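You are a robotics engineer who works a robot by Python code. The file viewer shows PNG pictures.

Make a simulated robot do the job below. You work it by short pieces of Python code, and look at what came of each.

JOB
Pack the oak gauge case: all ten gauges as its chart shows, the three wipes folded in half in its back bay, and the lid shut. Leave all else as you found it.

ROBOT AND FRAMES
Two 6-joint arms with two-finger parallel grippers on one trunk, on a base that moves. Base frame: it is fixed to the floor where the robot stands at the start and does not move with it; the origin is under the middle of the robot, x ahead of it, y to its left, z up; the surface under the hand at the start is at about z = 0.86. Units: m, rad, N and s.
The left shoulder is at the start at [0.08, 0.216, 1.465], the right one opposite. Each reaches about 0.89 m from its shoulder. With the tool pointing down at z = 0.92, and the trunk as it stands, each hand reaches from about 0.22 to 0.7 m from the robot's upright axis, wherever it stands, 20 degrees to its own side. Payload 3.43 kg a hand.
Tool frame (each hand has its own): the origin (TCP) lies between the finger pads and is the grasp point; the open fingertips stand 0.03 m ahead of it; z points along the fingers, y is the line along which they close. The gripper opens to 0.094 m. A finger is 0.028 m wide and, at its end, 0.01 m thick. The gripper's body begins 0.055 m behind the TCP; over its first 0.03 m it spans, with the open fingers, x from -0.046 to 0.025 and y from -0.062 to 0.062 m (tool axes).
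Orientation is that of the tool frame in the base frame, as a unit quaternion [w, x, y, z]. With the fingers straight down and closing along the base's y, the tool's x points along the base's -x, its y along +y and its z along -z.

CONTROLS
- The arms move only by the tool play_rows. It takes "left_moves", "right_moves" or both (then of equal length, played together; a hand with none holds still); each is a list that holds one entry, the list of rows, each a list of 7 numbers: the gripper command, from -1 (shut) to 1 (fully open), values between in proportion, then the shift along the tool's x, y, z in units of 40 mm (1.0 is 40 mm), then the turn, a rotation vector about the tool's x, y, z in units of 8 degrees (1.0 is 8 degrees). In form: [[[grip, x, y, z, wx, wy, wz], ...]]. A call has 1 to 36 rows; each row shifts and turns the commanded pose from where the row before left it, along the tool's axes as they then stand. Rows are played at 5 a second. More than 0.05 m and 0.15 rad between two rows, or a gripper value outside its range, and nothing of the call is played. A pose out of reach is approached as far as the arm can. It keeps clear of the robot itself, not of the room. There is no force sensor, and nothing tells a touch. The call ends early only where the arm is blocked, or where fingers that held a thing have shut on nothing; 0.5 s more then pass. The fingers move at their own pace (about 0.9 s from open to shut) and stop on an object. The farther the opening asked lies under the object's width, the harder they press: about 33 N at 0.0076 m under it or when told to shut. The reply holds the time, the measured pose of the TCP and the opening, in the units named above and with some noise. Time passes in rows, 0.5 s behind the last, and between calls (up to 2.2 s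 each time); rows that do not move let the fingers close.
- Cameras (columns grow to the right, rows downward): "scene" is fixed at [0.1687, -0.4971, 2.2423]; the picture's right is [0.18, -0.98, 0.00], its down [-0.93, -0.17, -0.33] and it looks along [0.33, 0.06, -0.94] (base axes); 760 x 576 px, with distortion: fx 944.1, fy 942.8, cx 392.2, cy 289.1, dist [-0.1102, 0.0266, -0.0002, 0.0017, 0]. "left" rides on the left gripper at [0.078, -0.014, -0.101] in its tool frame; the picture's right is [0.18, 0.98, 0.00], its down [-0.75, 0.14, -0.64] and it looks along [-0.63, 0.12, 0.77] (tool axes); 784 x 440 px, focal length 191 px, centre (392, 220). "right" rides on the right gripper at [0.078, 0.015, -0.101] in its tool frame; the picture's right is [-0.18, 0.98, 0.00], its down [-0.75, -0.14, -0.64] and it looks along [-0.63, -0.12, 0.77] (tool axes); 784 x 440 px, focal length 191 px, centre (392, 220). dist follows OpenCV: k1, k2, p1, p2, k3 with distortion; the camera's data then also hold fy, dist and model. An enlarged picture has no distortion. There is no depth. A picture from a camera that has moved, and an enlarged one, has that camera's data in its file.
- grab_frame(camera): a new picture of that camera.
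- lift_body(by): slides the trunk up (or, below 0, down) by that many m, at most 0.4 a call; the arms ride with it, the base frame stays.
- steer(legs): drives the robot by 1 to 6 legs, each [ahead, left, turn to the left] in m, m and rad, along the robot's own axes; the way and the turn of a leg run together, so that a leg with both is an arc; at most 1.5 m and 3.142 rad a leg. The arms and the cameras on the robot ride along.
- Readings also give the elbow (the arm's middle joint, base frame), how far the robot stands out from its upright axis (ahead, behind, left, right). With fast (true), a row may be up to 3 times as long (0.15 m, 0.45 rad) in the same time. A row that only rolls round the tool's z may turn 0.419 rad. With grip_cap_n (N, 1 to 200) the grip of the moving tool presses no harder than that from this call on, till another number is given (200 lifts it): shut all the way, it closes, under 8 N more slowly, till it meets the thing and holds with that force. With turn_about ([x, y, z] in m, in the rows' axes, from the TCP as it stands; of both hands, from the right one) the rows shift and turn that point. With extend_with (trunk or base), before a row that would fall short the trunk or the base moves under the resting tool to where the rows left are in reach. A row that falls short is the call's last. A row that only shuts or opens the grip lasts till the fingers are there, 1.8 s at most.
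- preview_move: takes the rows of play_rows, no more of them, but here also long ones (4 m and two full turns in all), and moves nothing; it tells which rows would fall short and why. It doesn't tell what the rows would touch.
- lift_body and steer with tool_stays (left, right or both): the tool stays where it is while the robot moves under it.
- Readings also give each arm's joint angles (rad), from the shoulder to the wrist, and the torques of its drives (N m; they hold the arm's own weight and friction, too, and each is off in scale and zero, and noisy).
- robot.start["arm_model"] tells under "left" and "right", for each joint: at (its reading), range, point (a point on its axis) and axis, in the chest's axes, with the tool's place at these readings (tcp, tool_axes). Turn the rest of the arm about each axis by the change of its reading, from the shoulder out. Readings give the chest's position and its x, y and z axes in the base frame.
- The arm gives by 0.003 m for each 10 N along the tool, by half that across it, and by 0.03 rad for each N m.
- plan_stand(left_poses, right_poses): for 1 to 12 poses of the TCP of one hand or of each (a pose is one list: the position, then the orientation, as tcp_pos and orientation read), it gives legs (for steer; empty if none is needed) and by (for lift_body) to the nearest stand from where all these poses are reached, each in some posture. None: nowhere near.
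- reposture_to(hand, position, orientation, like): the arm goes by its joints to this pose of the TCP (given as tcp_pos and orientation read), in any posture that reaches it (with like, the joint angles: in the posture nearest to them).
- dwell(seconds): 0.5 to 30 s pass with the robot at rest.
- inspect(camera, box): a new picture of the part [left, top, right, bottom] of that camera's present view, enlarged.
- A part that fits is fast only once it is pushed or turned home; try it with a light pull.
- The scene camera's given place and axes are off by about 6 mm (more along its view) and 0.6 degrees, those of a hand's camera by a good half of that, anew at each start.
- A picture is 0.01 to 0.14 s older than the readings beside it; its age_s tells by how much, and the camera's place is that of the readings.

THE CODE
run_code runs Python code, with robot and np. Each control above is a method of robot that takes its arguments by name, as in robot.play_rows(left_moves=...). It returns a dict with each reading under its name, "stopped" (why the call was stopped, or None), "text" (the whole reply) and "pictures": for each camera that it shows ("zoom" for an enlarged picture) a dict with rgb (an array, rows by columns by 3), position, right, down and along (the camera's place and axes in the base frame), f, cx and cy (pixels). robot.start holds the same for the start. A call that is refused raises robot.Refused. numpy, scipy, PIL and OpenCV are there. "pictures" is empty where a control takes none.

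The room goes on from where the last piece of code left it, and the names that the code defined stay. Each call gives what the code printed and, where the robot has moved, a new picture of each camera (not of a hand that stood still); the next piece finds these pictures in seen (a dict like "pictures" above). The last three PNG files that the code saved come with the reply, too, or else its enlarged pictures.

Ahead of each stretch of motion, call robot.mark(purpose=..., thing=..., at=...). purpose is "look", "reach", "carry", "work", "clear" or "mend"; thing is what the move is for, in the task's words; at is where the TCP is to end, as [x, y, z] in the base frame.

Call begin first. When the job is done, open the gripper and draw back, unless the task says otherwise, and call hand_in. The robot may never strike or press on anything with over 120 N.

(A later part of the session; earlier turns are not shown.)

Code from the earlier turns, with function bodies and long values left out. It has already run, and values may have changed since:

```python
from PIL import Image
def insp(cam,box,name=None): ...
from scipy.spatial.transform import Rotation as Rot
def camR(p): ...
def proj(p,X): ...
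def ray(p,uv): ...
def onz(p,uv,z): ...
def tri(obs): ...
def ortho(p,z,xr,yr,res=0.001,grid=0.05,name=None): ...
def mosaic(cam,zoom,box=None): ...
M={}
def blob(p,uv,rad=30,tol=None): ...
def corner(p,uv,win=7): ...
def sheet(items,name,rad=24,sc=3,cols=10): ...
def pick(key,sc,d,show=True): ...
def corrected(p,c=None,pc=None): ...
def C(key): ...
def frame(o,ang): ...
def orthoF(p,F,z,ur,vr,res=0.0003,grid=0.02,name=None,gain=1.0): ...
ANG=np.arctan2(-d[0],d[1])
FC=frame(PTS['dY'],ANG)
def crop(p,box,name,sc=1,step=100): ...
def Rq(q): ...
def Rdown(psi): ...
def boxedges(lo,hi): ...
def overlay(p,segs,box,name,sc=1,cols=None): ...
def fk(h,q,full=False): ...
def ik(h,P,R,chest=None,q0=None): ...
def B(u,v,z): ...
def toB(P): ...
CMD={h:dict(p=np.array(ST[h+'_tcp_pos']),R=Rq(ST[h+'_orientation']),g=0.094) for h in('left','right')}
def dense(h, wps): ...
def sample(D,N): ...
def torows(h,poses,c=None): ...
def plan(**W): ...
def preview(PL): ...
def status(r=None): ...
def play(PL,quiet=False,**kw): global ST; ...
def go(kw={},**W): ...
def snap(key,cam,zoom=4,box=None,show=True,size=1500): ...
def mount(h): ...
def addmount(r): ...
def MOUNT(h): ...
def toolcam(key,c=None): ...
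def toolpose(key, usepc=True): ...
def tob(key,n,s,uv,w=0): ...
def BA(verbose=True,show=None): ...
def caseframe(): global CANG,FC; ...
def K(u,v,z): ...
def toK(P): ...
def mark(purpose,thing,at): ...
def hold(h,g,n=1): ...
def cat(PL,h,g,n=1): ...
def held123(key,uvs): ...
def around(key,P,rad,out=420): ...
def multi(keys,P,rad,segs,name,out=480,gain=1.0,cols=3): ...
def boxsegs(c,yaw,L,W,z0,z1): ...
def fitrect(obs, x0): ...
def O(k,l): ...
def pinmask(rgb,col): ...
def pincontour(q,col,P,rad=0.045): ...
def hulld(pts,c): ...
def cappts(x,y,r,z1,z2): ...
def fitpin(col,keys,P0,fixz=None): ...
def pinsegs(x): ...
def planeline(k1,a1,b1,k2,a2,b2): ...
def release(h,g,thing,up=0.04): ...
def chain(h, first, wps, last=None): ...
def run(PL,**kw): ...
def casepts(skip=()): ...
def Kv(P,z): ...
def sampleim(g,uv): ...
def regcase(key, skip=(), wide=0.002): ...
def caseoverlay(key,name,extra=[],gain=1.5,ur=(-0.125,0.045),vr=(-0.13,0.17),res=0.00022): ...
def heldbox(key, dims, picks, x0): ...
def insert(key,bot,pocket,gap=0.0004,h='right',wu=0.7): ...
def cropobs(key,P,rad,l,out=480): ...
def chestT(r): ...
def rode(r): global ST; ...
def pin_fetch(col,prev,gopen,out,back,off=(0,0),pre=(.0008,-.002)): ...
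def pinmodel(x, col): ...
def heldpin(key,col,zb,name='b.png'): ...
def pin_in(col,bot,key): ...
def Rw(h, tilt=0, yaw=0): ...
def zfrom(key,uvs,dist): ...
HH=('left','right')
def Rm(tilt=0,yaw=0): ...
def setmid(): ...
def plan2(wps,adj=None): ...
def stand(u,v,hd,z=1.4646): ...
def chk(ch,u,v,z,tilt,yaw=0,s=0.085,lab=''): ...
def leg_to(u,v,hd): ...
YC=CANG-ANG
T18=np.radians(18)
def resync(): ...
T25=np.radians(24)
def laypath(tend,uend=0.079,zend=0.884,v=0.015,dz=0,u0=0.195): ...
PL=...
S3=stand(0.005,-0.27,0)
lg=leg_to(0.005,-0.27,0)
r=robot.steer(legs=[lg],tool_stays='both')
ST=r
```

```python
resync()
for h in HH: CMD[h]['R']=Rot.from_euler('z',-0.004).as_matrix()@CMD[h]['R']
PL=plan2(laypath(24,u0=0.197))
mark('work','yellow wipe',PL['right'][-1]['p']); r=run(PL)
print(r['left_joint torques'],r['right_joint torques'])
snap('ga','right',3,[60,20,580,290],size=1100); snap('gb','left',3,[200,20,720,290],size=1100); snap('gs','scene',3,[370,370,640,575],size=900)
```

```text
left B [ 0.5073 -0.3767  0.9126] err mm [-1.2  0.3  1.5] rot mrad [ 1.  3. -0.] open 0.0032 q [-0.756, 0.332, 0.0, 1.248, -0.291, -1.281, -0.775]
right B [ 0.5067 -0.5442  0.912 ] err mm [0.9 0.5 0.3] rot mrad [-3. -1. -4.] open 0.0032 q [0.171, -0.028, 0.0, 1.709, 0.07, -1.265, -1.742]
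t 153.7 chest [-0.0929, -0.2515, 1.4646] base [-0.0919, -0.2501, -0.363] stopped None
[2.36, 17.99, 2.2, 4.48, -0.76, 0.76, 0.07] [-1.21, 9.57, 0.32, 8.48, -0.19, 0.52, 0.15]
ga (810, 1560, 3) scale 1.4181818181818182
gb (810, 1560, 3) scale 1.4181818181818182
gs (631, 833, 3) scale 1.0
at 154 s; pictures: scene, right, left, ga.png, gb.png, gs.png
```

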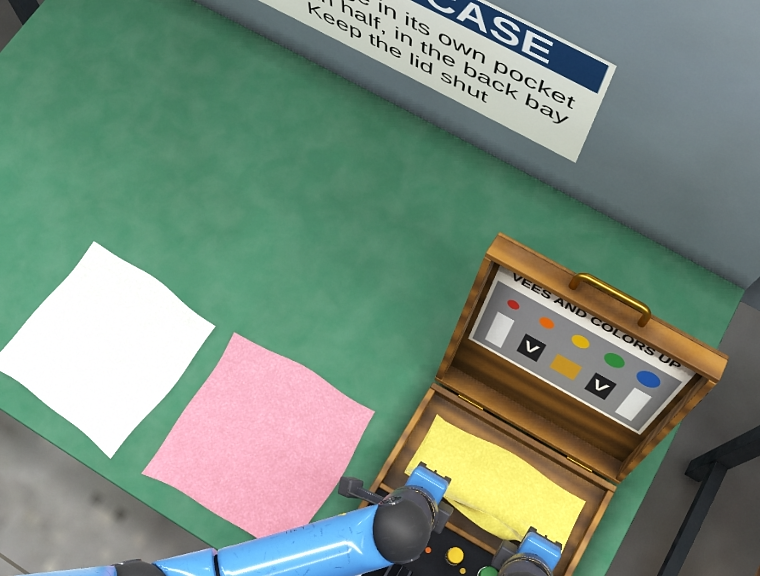

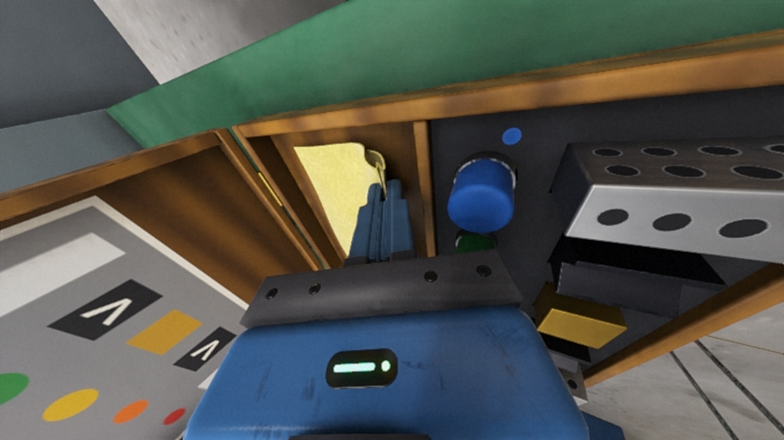

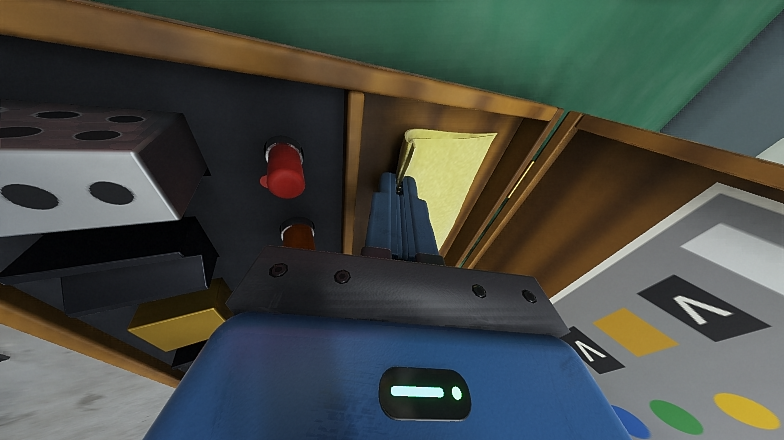

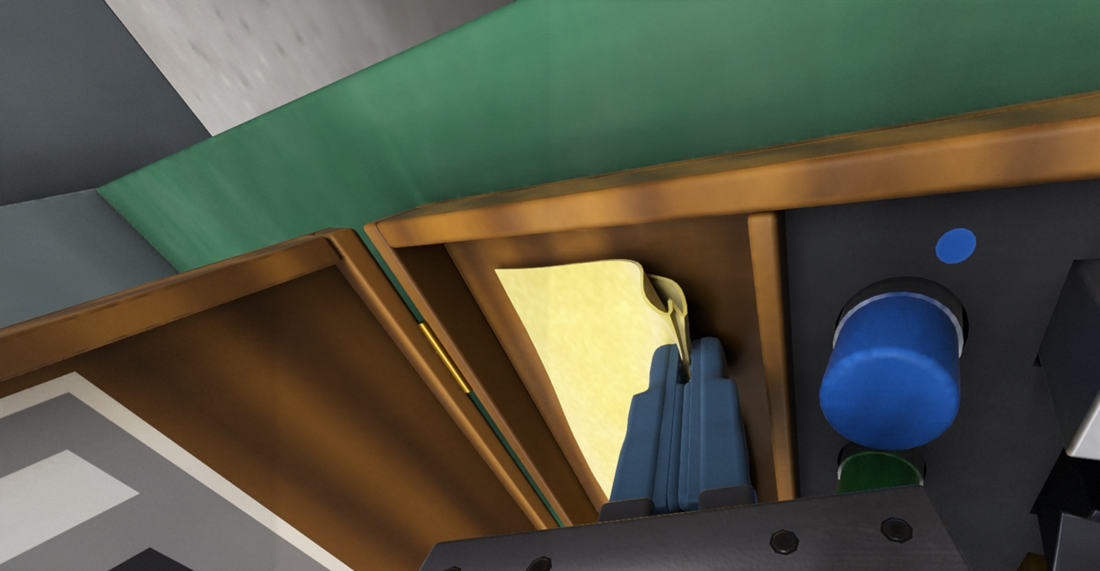

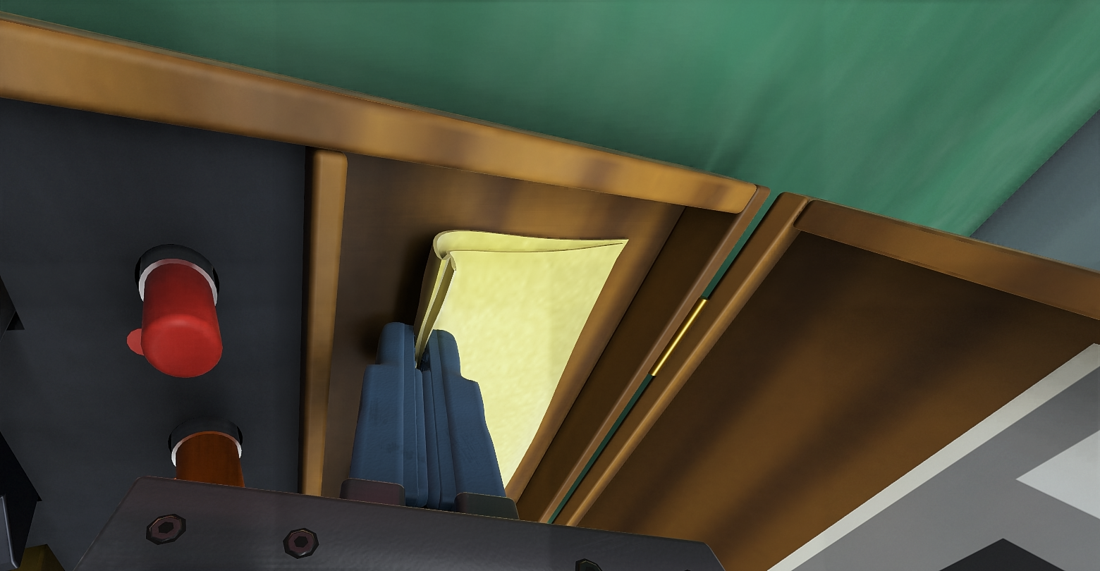

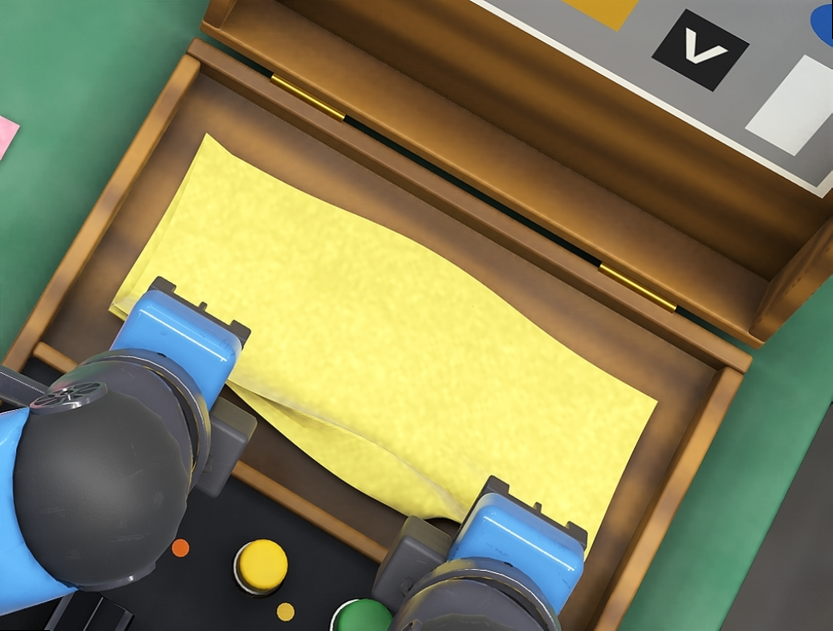

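```python
def letgo(name,uend=0.079,zend=0.884,v=0.015):
    mark('clear',name,K(0.04,v-0.085,0.975))
    run({h:hold(h,0.018) for h in HH},quiet=True)
    return run(plan2([dict(p=K(uend-0.006,v,zend+0.008),v=0.04,b=0.003),dict(p=K(uend-0.018,v,zend+0.035),v=0.08,b=0.01),dict(p=K(uend-0.022,v+0.003,0.955),v=0.12,g=0.036)]))
r=letgo('yellow wipe')
snap('ga','right',3,[60,20,580,290],size=1100); snap('gb','left',3,[200,20,720,290],size=1100); snap('gs','scene',3,[370,370,640,575],size=900)
```

```text
left B [ 0.4856 -0.3734  0.9833] err mm [-0.9  0.4  1.2] rot mrad [ 0.  4. -2.] open 0.0358 q [-0.784, 0.281, 0.0, 1.545, -0.286, -1.522, -0.82]
right B [ 0.4846 -0.5415  0.9831] err mm [0.7 0.3 0.4] rot mrad [-2. -3. -4.] open 0.036 q [0.173, -0.07, 0.0, 1.976, 0.066, -1.489, -1.73]
t 156.2 chest [-0.0926, -0.2517, 1.4646] base [-0.0919, -0.2501, -0.363] stopped None
ga (810, 1560, 3) scale 1.4181818181818182
gb (810, 1560, 3) scale 1.4181818181818182
gs (631, 833, 3) scale 1.0
at 156 s; pictures: scene, right, left, ga.png, gb.png, gs.png
```

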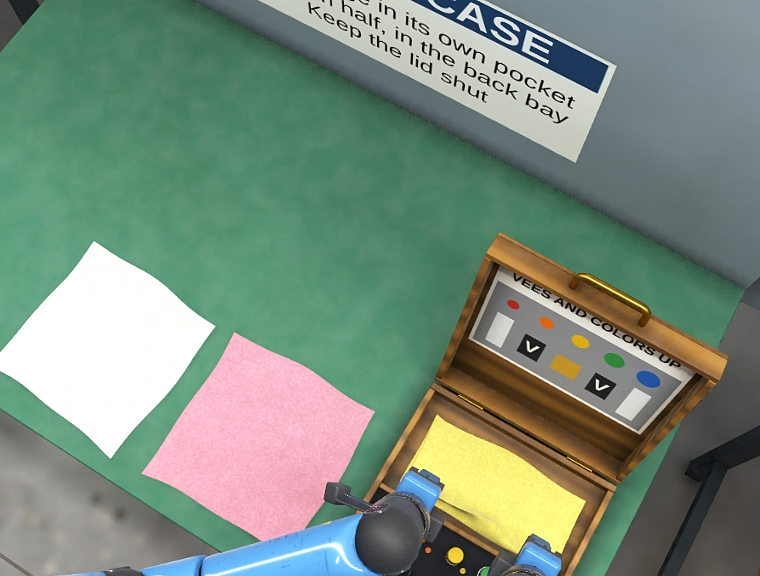

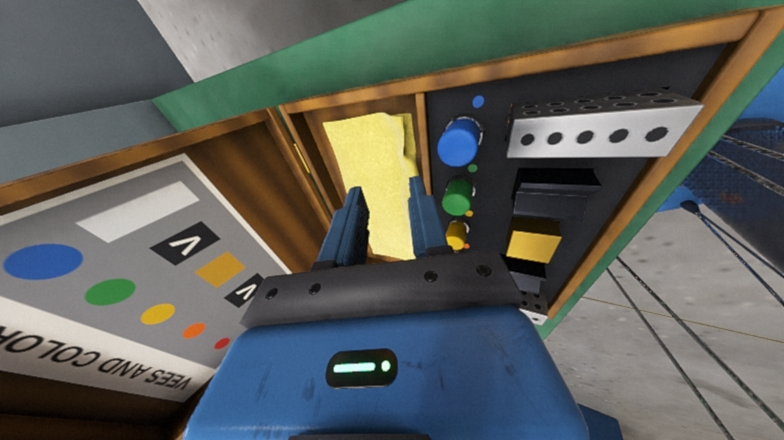

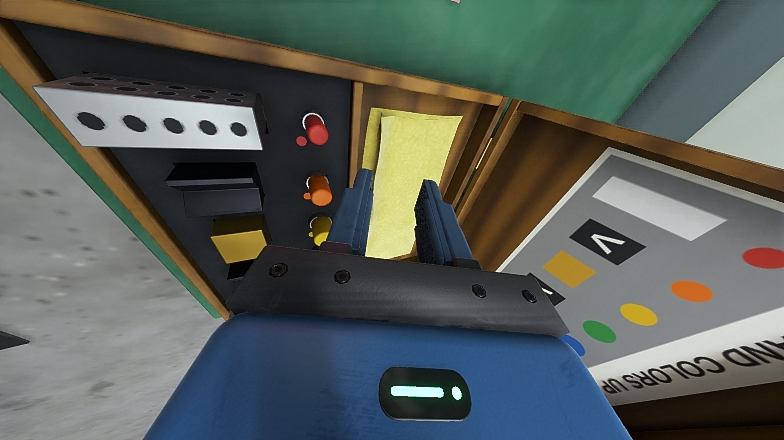

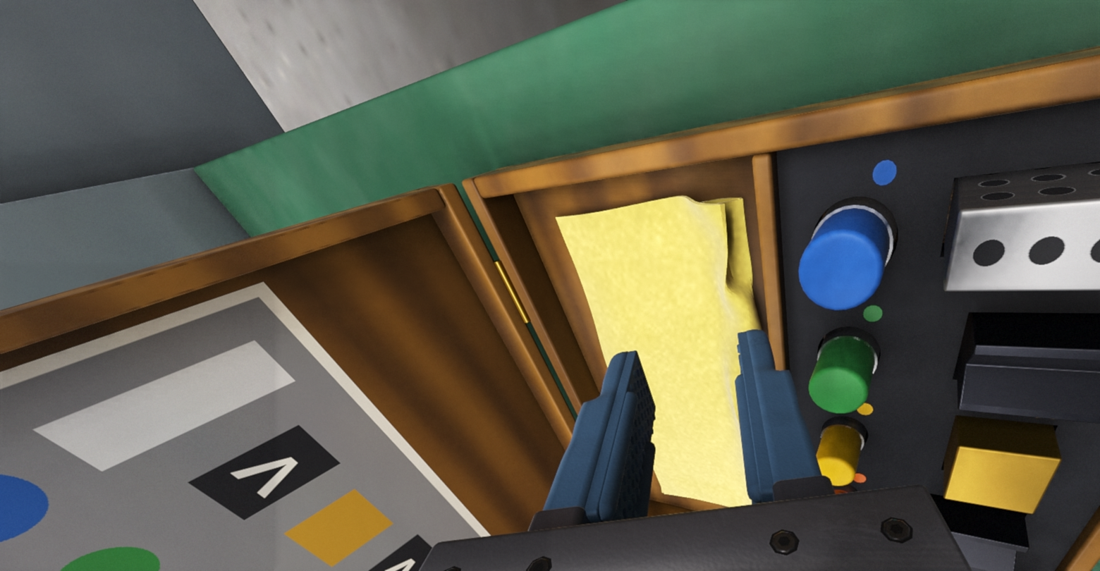

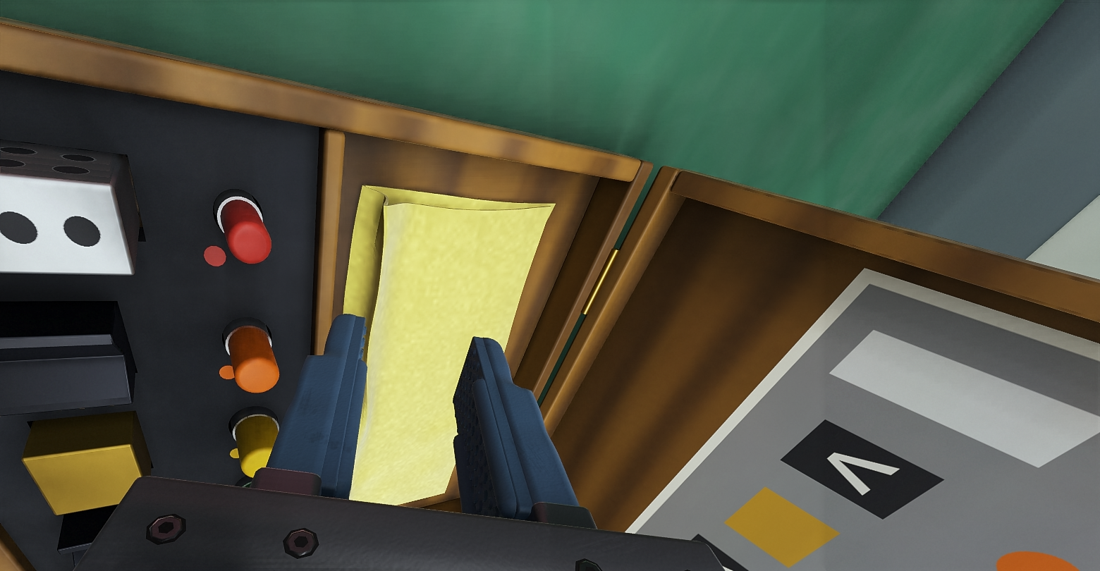

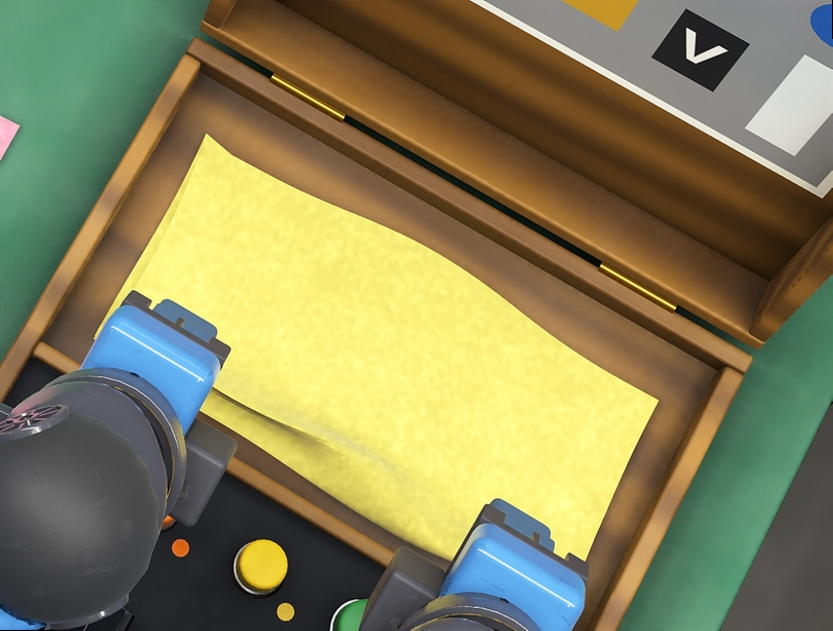

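```python
snap('r18','right',6,[300,95,440,270],show=False); snap('l18','left',6,[340,90,480,270],show=False)
ims=[orthoF(corrected(M[k]),FC,0.873,(0.03,0.22),(-0.14,0.175),0.0003,0.02) for k in('l18','r18')]
Image.fromarray(np.vstack(ims)).save('a.png')
crop(M['l18'],(100,50,600,400),'b.png',2); crop(M['r18'],(300,50,800,500),'c.png',2)
```

```text
r18 (1051, 841, 3) scale 1.0
l18 (1081, 841, 3) scale 1.0
at 156 s; pictures: a.png, b.png, c.png
```

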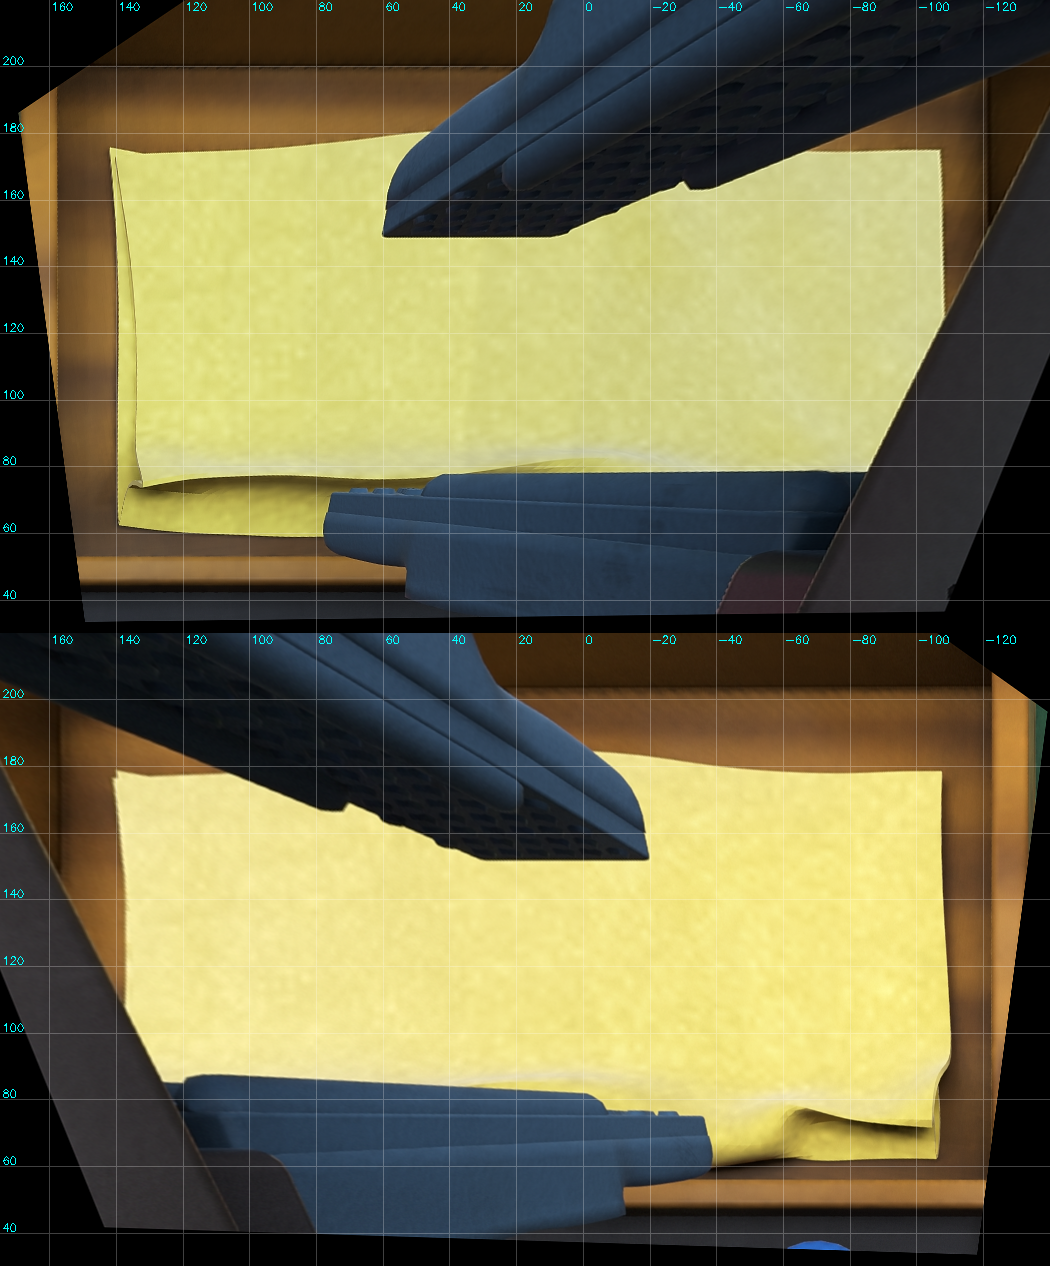

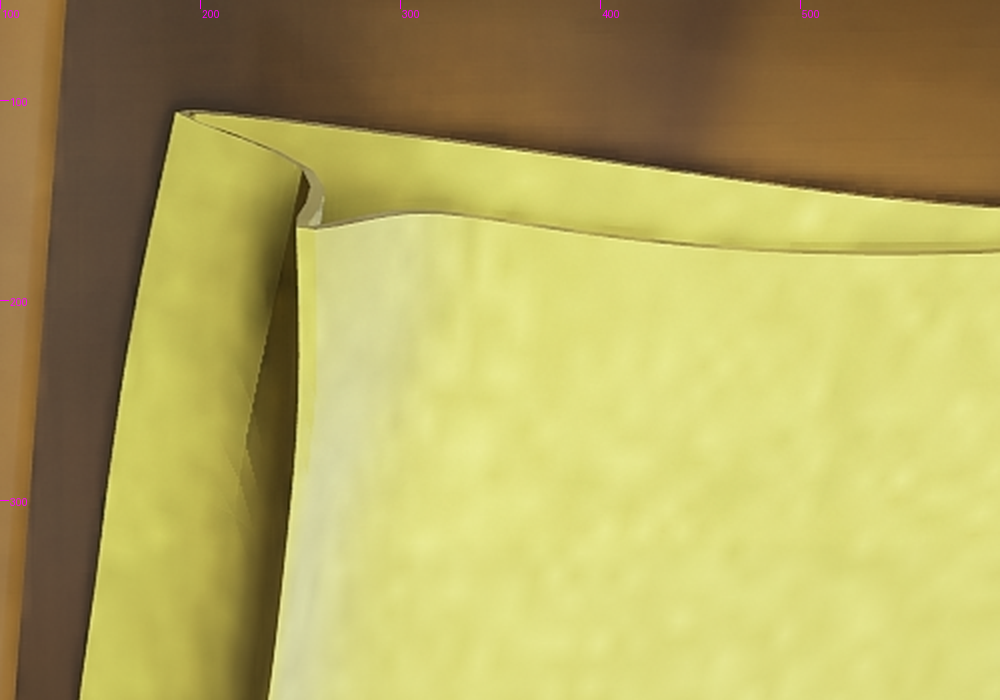

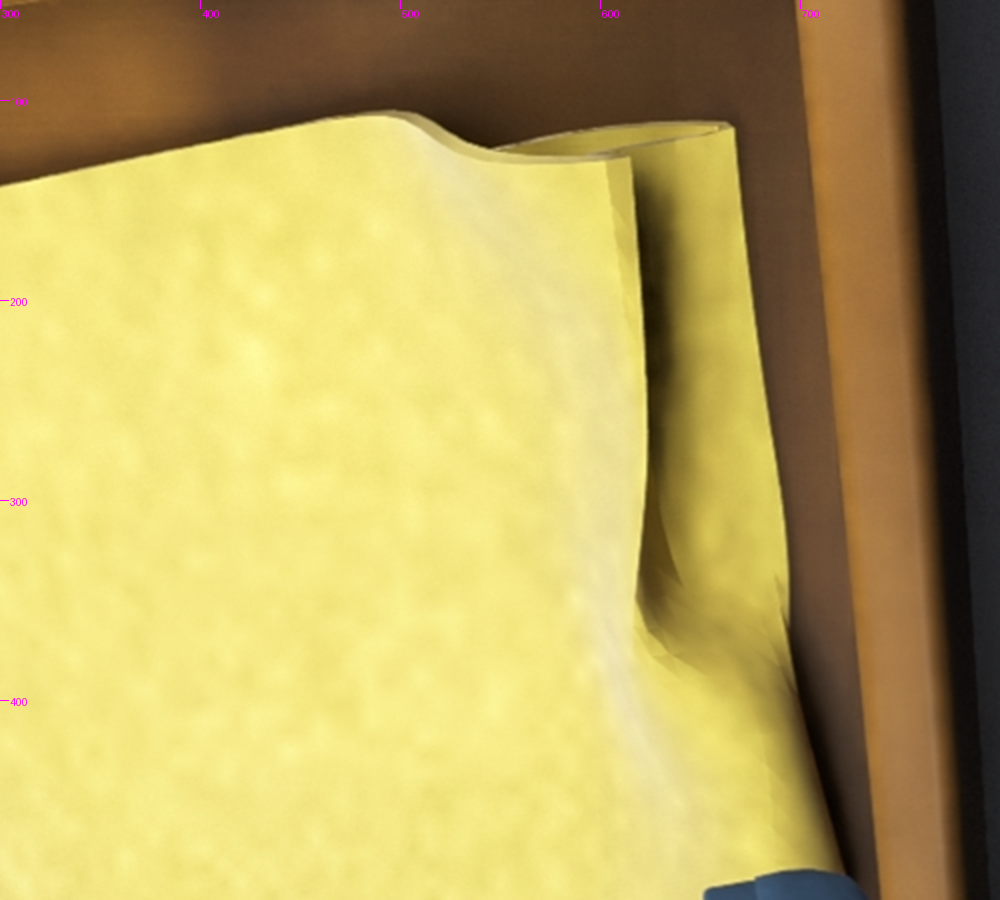

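```python
def to_wipe(name,GL,GR,yaw=0,via=None,g=0.034):
    mark('reach',name,GR); W={}
    for h,G in(('left',GL),('right',GR)):
        W[h]=(via[h] if via else [])+[dict(p=G+[0,0,0.06],R=Rw(h,0,yaw),g=g,b=0.035),dict(p=G+[0,0,0.008],v=0.14,b=0.003),dict(p=G,v=0.04)]
    return run(plan(**W))
GL,GR=B(0.451,-0.043,0.8885),B(0.453,-0.213,0.8885)
r=to_wipe('pink wipe',GL,GR,via={'left':[dict(p=B(0.47,-0.13,0.985),R=Rw('left',0.1),b=0.05)],'right':[dict(p=B(0.47,-0.30,0.985),R=Rw('right',0.1),b=0.05)]})
print(r['left_joint torques'],r['right_joint torques'])
snap('gs','scene',3,[370,370,640,575],size=900)
```

```text
left B [ 0.4493 -0.0433  0.8912] err mm [-1.7  0.3  2.7] rot mrad [ 2.  1. -4.] open 0.034 q [0.026, 0.031, 0.0, 1.63, -0.002, -1.665, -1.6]
right B [ 0.4535 -0.2126  0.8911] err mm [0.6 0.2 2.6] rot mrad [ 0. -7. -6.] open 0.033 q [-0.632, 0.298, 0.0, 1.285, -0.002, -1.576, -0.935]
t 159.6 chest [-0.094, -0.2515, 1.4646] base [-0.0919, -0.2501, -0.363] stopped None
[2.34, 10.47, 1.81, 3.43, -0.36, 0.59, 0.1] [-1.26, 12.46, 0.27, 6.56, -0.05, 0.2, 0.13]
gs (631, 833, 3) scale 1.0
at 160 s; pictures: scene, right, left, gs.png
```

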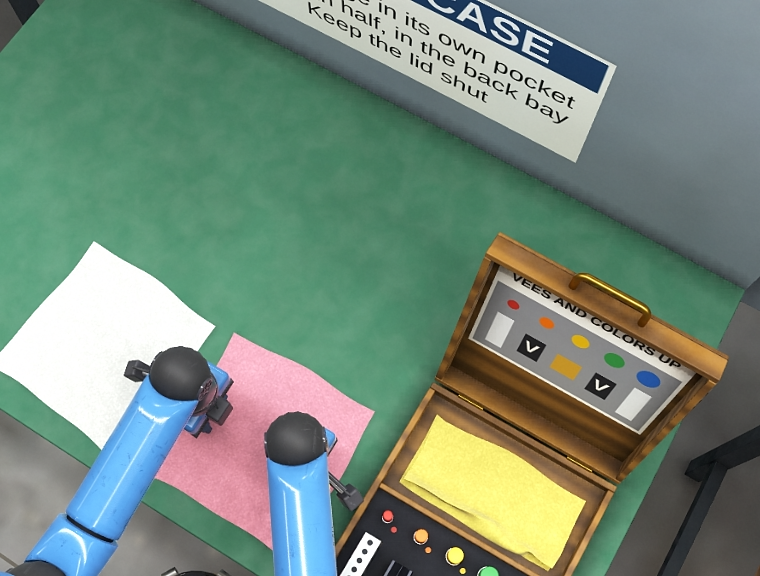

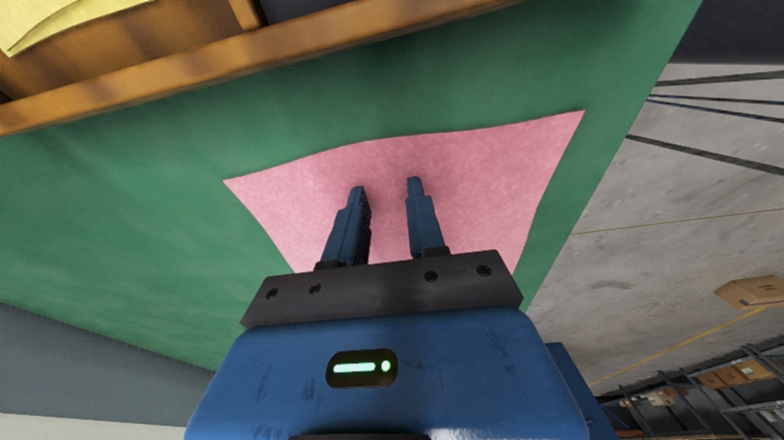

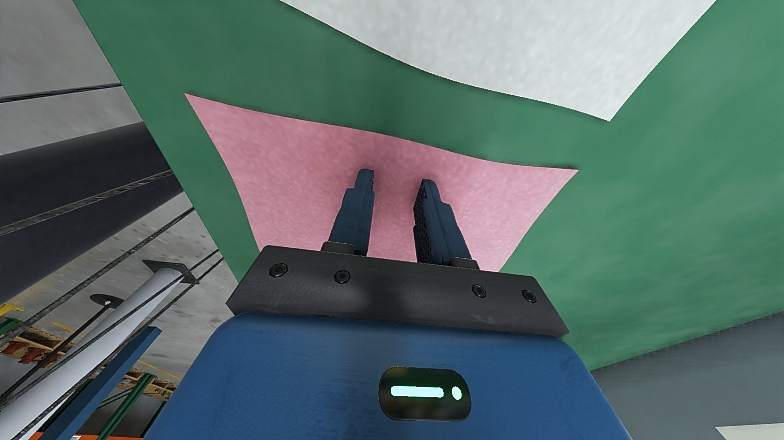

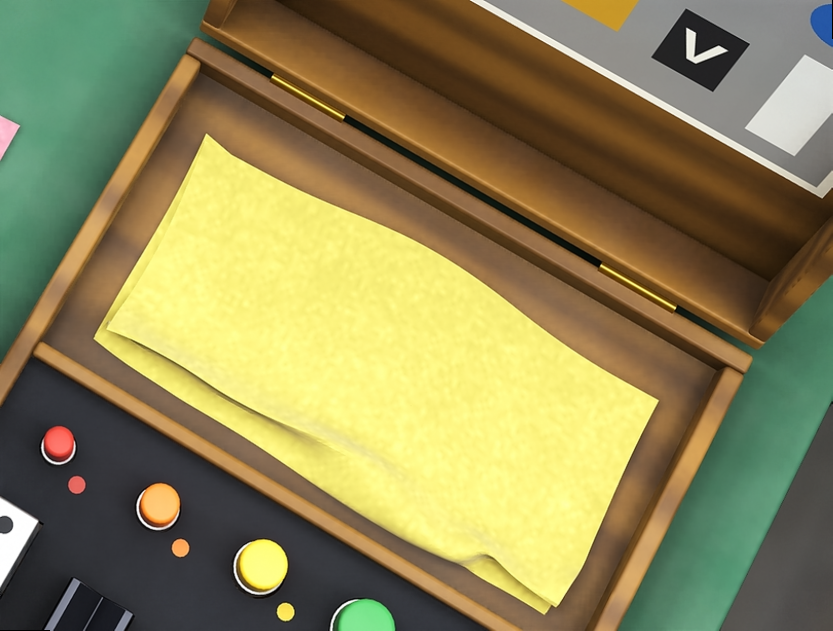

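```python
for a,k,b in(((107,328),'l18',(249,163.5)),((557,607),'r18',(615,129)),((94,338),'l18',(188,106)),((547,613),'r18',(667,113))):
    X,e=tri([(corrected(M['gs']),np.array(a,float)),(corrected(M[k]),np.array(b,float))]); print(toK(X),e)
mark('work','pink wipe',CMD['right']['p'])
r=run({h:hold(h,0.0) for h in HH})
snap('ga','right',3,[200,60,590,280],size=1100); snap('gb','left',3,[200,60,590,280],size=1100)
```

```text
[0.0692 0.1358 0.8857] [0.001 0.001]
[ 0.0662 -0.107   0.8851] [0.0003 0.0003]
[0.0639 0.1396 0.8709] [0.0009 0.0009]
[ 0.0629 -0.1058  0.8714] [0.0001 0.0001]
left B [ 0.4493 -0.0433  0.8912] err mm [-1.7  0.3  2.7] rot mrad [ 1. -2.  3.] open 0.0024 q [0.026, 0.03, 0.0, 1.634, -0.002, -1.662, -1.593]
right B [ 0.4535 -0.2124  0.8911] err mm [0.7 0.4 2.6] rot mrad [-1. -3.  6.] open 0.002 q [-0.632, 0.302, 0.0, 1.279, -0.002, -1.58, -0.944]
t 164.8 chest [-0.0941, -0.2515, 1.4646] base [-0.0919, -0.2501, -0.363] stopped None
ga (660, 1170, 3) scale 1.0636363636363637
gb (660, 1170, 3) scale 1.0636363636363637
at 165 s; pictures: scene, right, left, ga.png, gb.png
```

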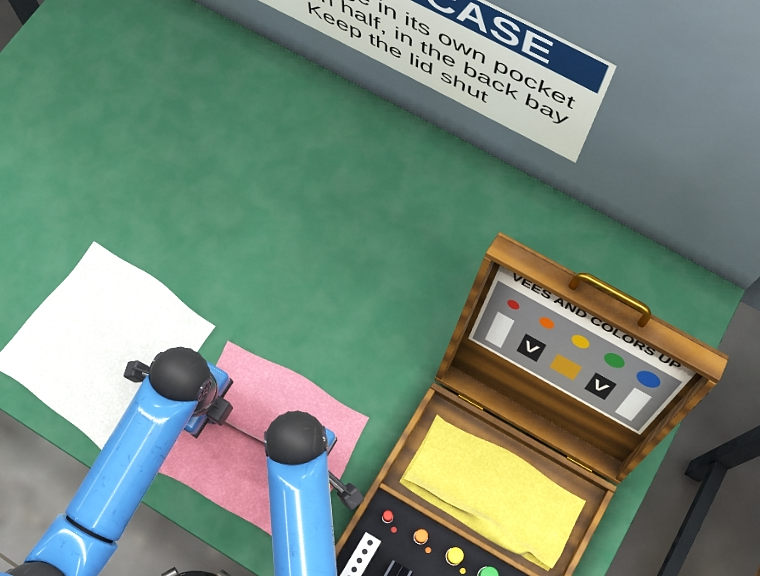

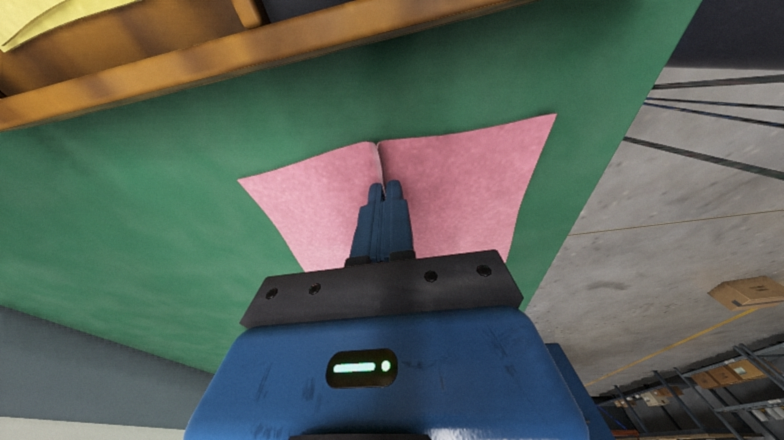

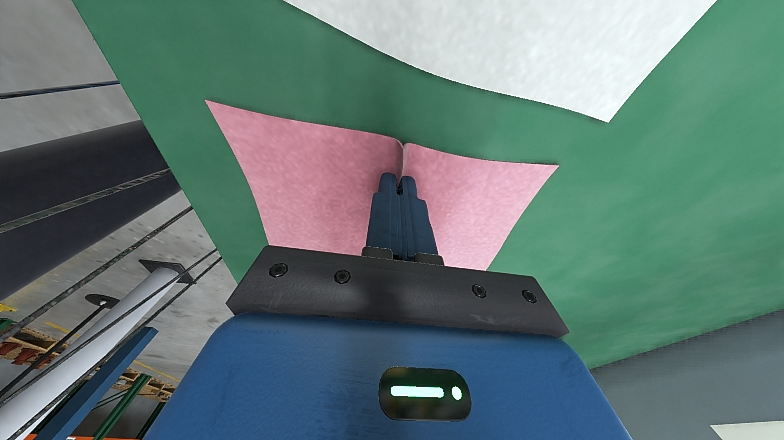

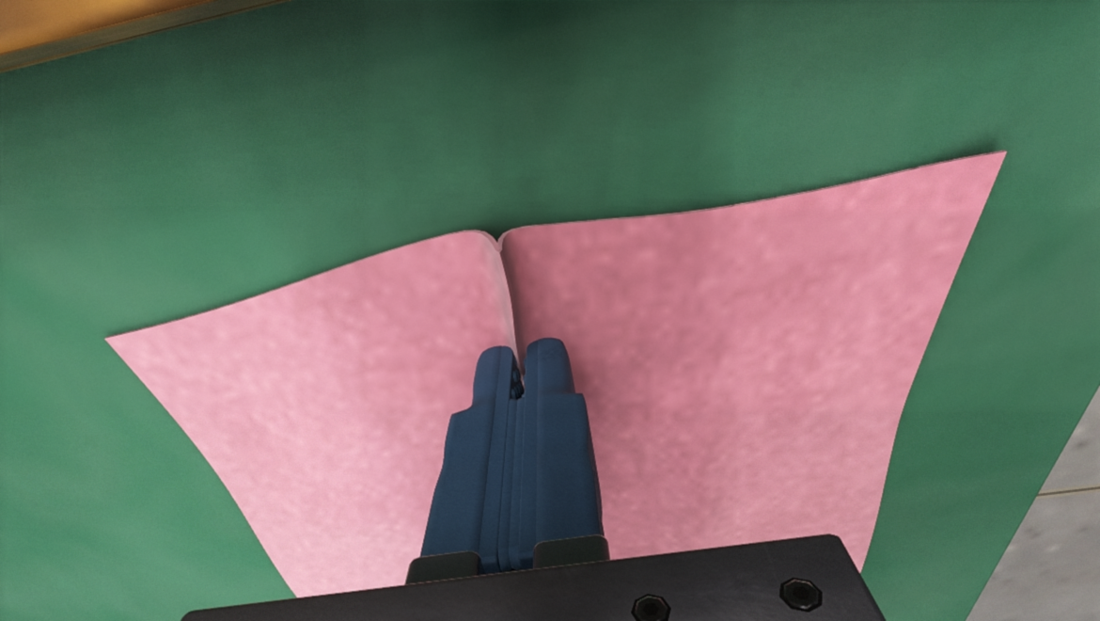

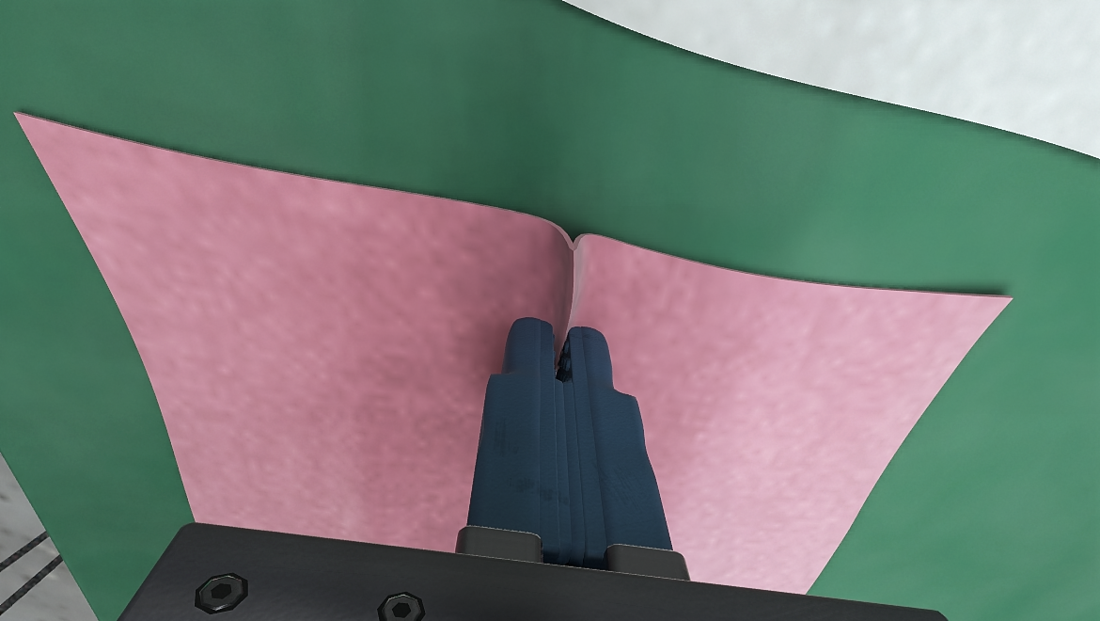

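```python
for k,h,uvs in(('ga','right',[(105,339),(1007,151)]),('gb','left',[(1013,297),(14,112)])):
    q=corrected(M[k]); P=toB(onz(q,np.array(uvs)*M[k]['sc'],0.861)); T=toB(toolpose(k,False)[0]); print(h,P,P[:,0]-T[0])
off=setmid(); m=CMD.pop('mid'); mB=toB(m['p']); print(mB)
PL=plan2([dict(p=B(mB[0],mB[1],0.94),v=0.10,b=0.03),dict(p=B(0.485,mB[1]-0.005,0.995),R=Rm(np.radians(11)),v=0.12,b=0.03),dict(p=B(0.55,mB[1]-0.04,1.028),R=Rm(T18,YC),v=0.14,b=0.04),dict(p=K(0.155,0.05,1.028),v=0.2,b=0.025),dict(p=K(0.182,0.017,1.012),v=0.1)])
mark('carry','pink wipe',K(0.068,0.017-0.085,0.915)); r=run(PL)
snap('ga','right',3,[200,20,590,290],size=900); snap('gb','left',3,[200,20,590,290],size=900)
```

```text
right [[ 0.5663 -0.247   0.861 ]
 [ 0.3405 -0.2519  0.861 ]] [ 0.1118 -0.114 ]
left [[ 0.559  -0.0028  0.861 ]
 [ 0.3329 -0.0059  0.861 ]] [ 0.1092 -0.1168]
[ 0.452  -0.128   0.8585]
left B [ 0.6114 -0.3749  1.0412] err mm [-1.4 -0.3  1. ] rot mrad [ 3.  6. -1.] open 0.0024 q [-0.602, 0.653, 0.0, 1.15, -0.171, -1.548, -0.991]
right B [ 0.614  -0.5443  1.042 ] err mm [ 0.1 -0.2  1.2] rot mrad [-5. -7. -2.] open 0.002 q [0.126, 0.372, 0.0, 1.62, 0.037, -1.67, -1.684]
t 169.4 chest [-0.0928, -0.2514, 1.4646] base [-0.0919, -0.2501, -0.363] stopped None
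ga (810, 1170, 3) scale 1.3
gb (810, 1170, 3) scale 1.3
at 170 s; pictures: scene, right, left, ga.png, gb.png
```

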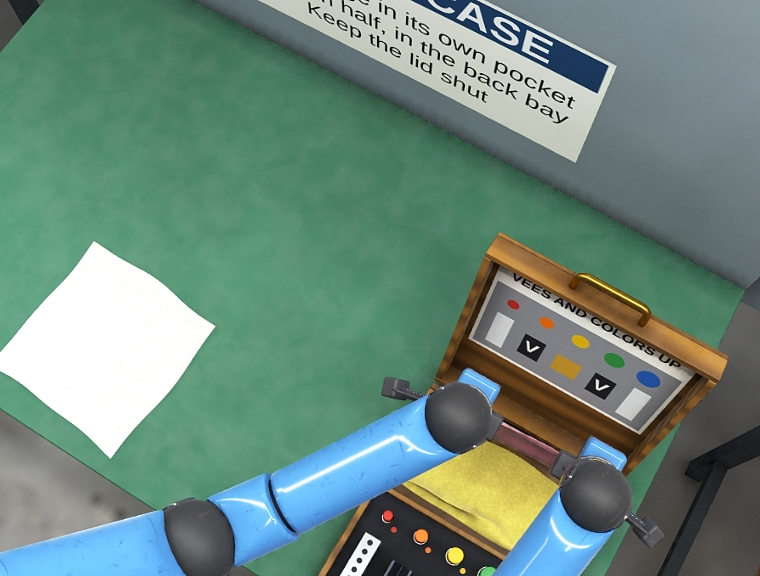

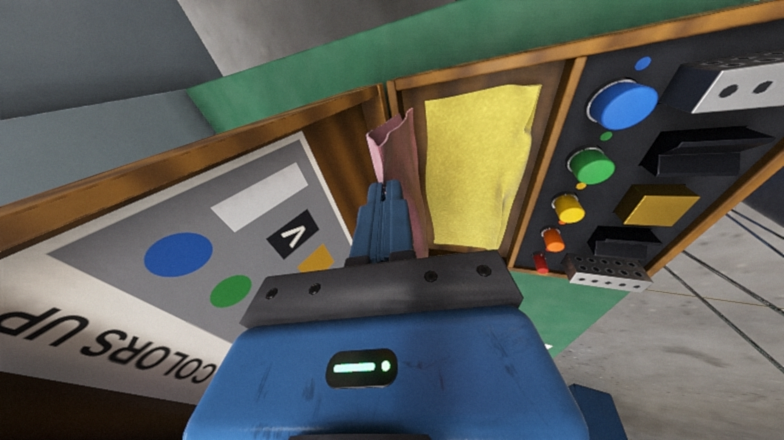

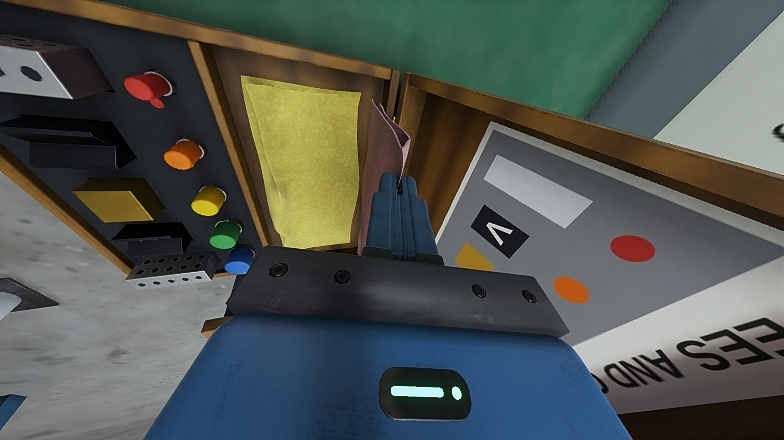

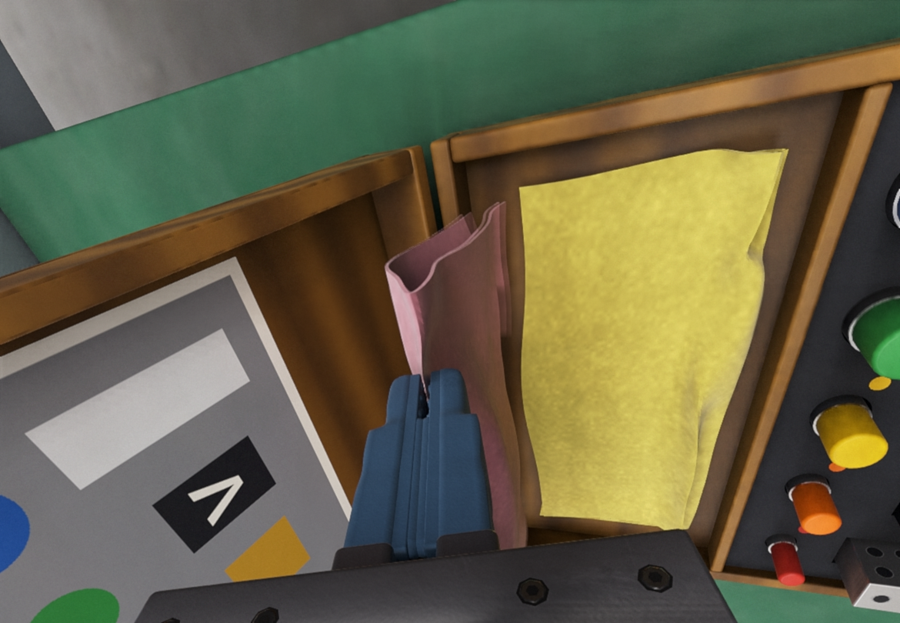

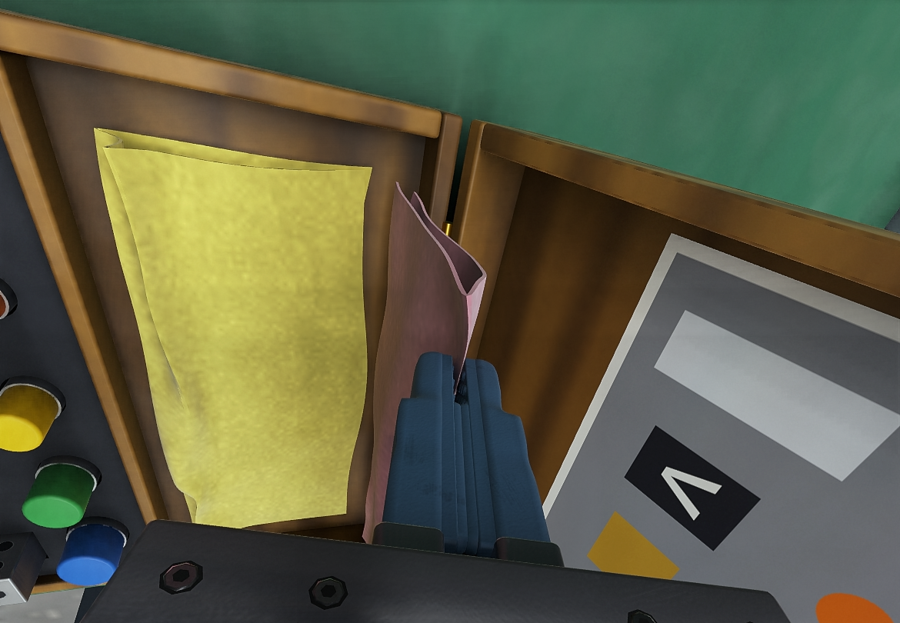

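```python
for k,uvs in(('ga',[(466,214),(499,203)]),('gb',[(415,193),(397,182)])): print(k,toK(onz(corrected(M[k]),np.array(uvs)*M[k]['sc'],0.90)))
def lay2(v,dz=0,uend=0.080):
    return [dict(p=K(0.186,v,0.995+dz),v=0.05,b=0.005),dict(p=K(0.191,v,0.984+dz),v=0.05,b=0.003),dict(p=K(0.161,v,0.966+dz),v=0.06,b=0.015),dict(p=K(0.119,v,0.925+dz),R=Rm(np.radians(21),YC),v=0.07,b=0.02),dict(p=K(uend,v,0.889+dz),R=Rm(np.radians(24),YC),v=0.06)]
PL=plan2(lay2(0.017))
mark('work','pink wipe',PL['right'][-1]['p']); r=run(PL)
snap('ga','right',4,[240,90,480,270],size=900); snap('gb','left',4,[300,80,560,270],size=900); snap('gs','scene',3,[370,370,640,575],size=900)
```

```text
ga [[ 0.1999 -0.1043  0.9   ]
 [ 0.1829 -0.1069  0.9   ]]
gb [[0.1926 0.1382 0.9   ]
 [0.1836 0.1414 0.9   ]]
left B [ 0.5069 -0.3736  0.9173] err mm [-0.7  0.4  1.3] rot mrad [-0.  2. -2.] open 0.0024 q [-0.75, 0.321, 0.0, 1.278, -0.288, -1.297, -0.787]
right B [ 0.5094 -0.5434  0.9178] err mm [0.7 0.2 1. ] rot mrad [-6. -2.  0.] open 0.002 q [0.166, -0.023, 0.0, 1.719, 0.066, -1.279, -1.742]
t 173.8 chest [-0.093, -0.2515, 1.4646] base [-0.0919, -0.2501, -0.363] stopped None
ga (720, 960, 3) scale 1.0666666666666667
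gb (760, 1040, 3) scale 1.1555555555555554
gs (631, 833, 3) scale 1.0
at 174 s; pictures: scene, right, left, ga.png, gb.png, gs.png
```

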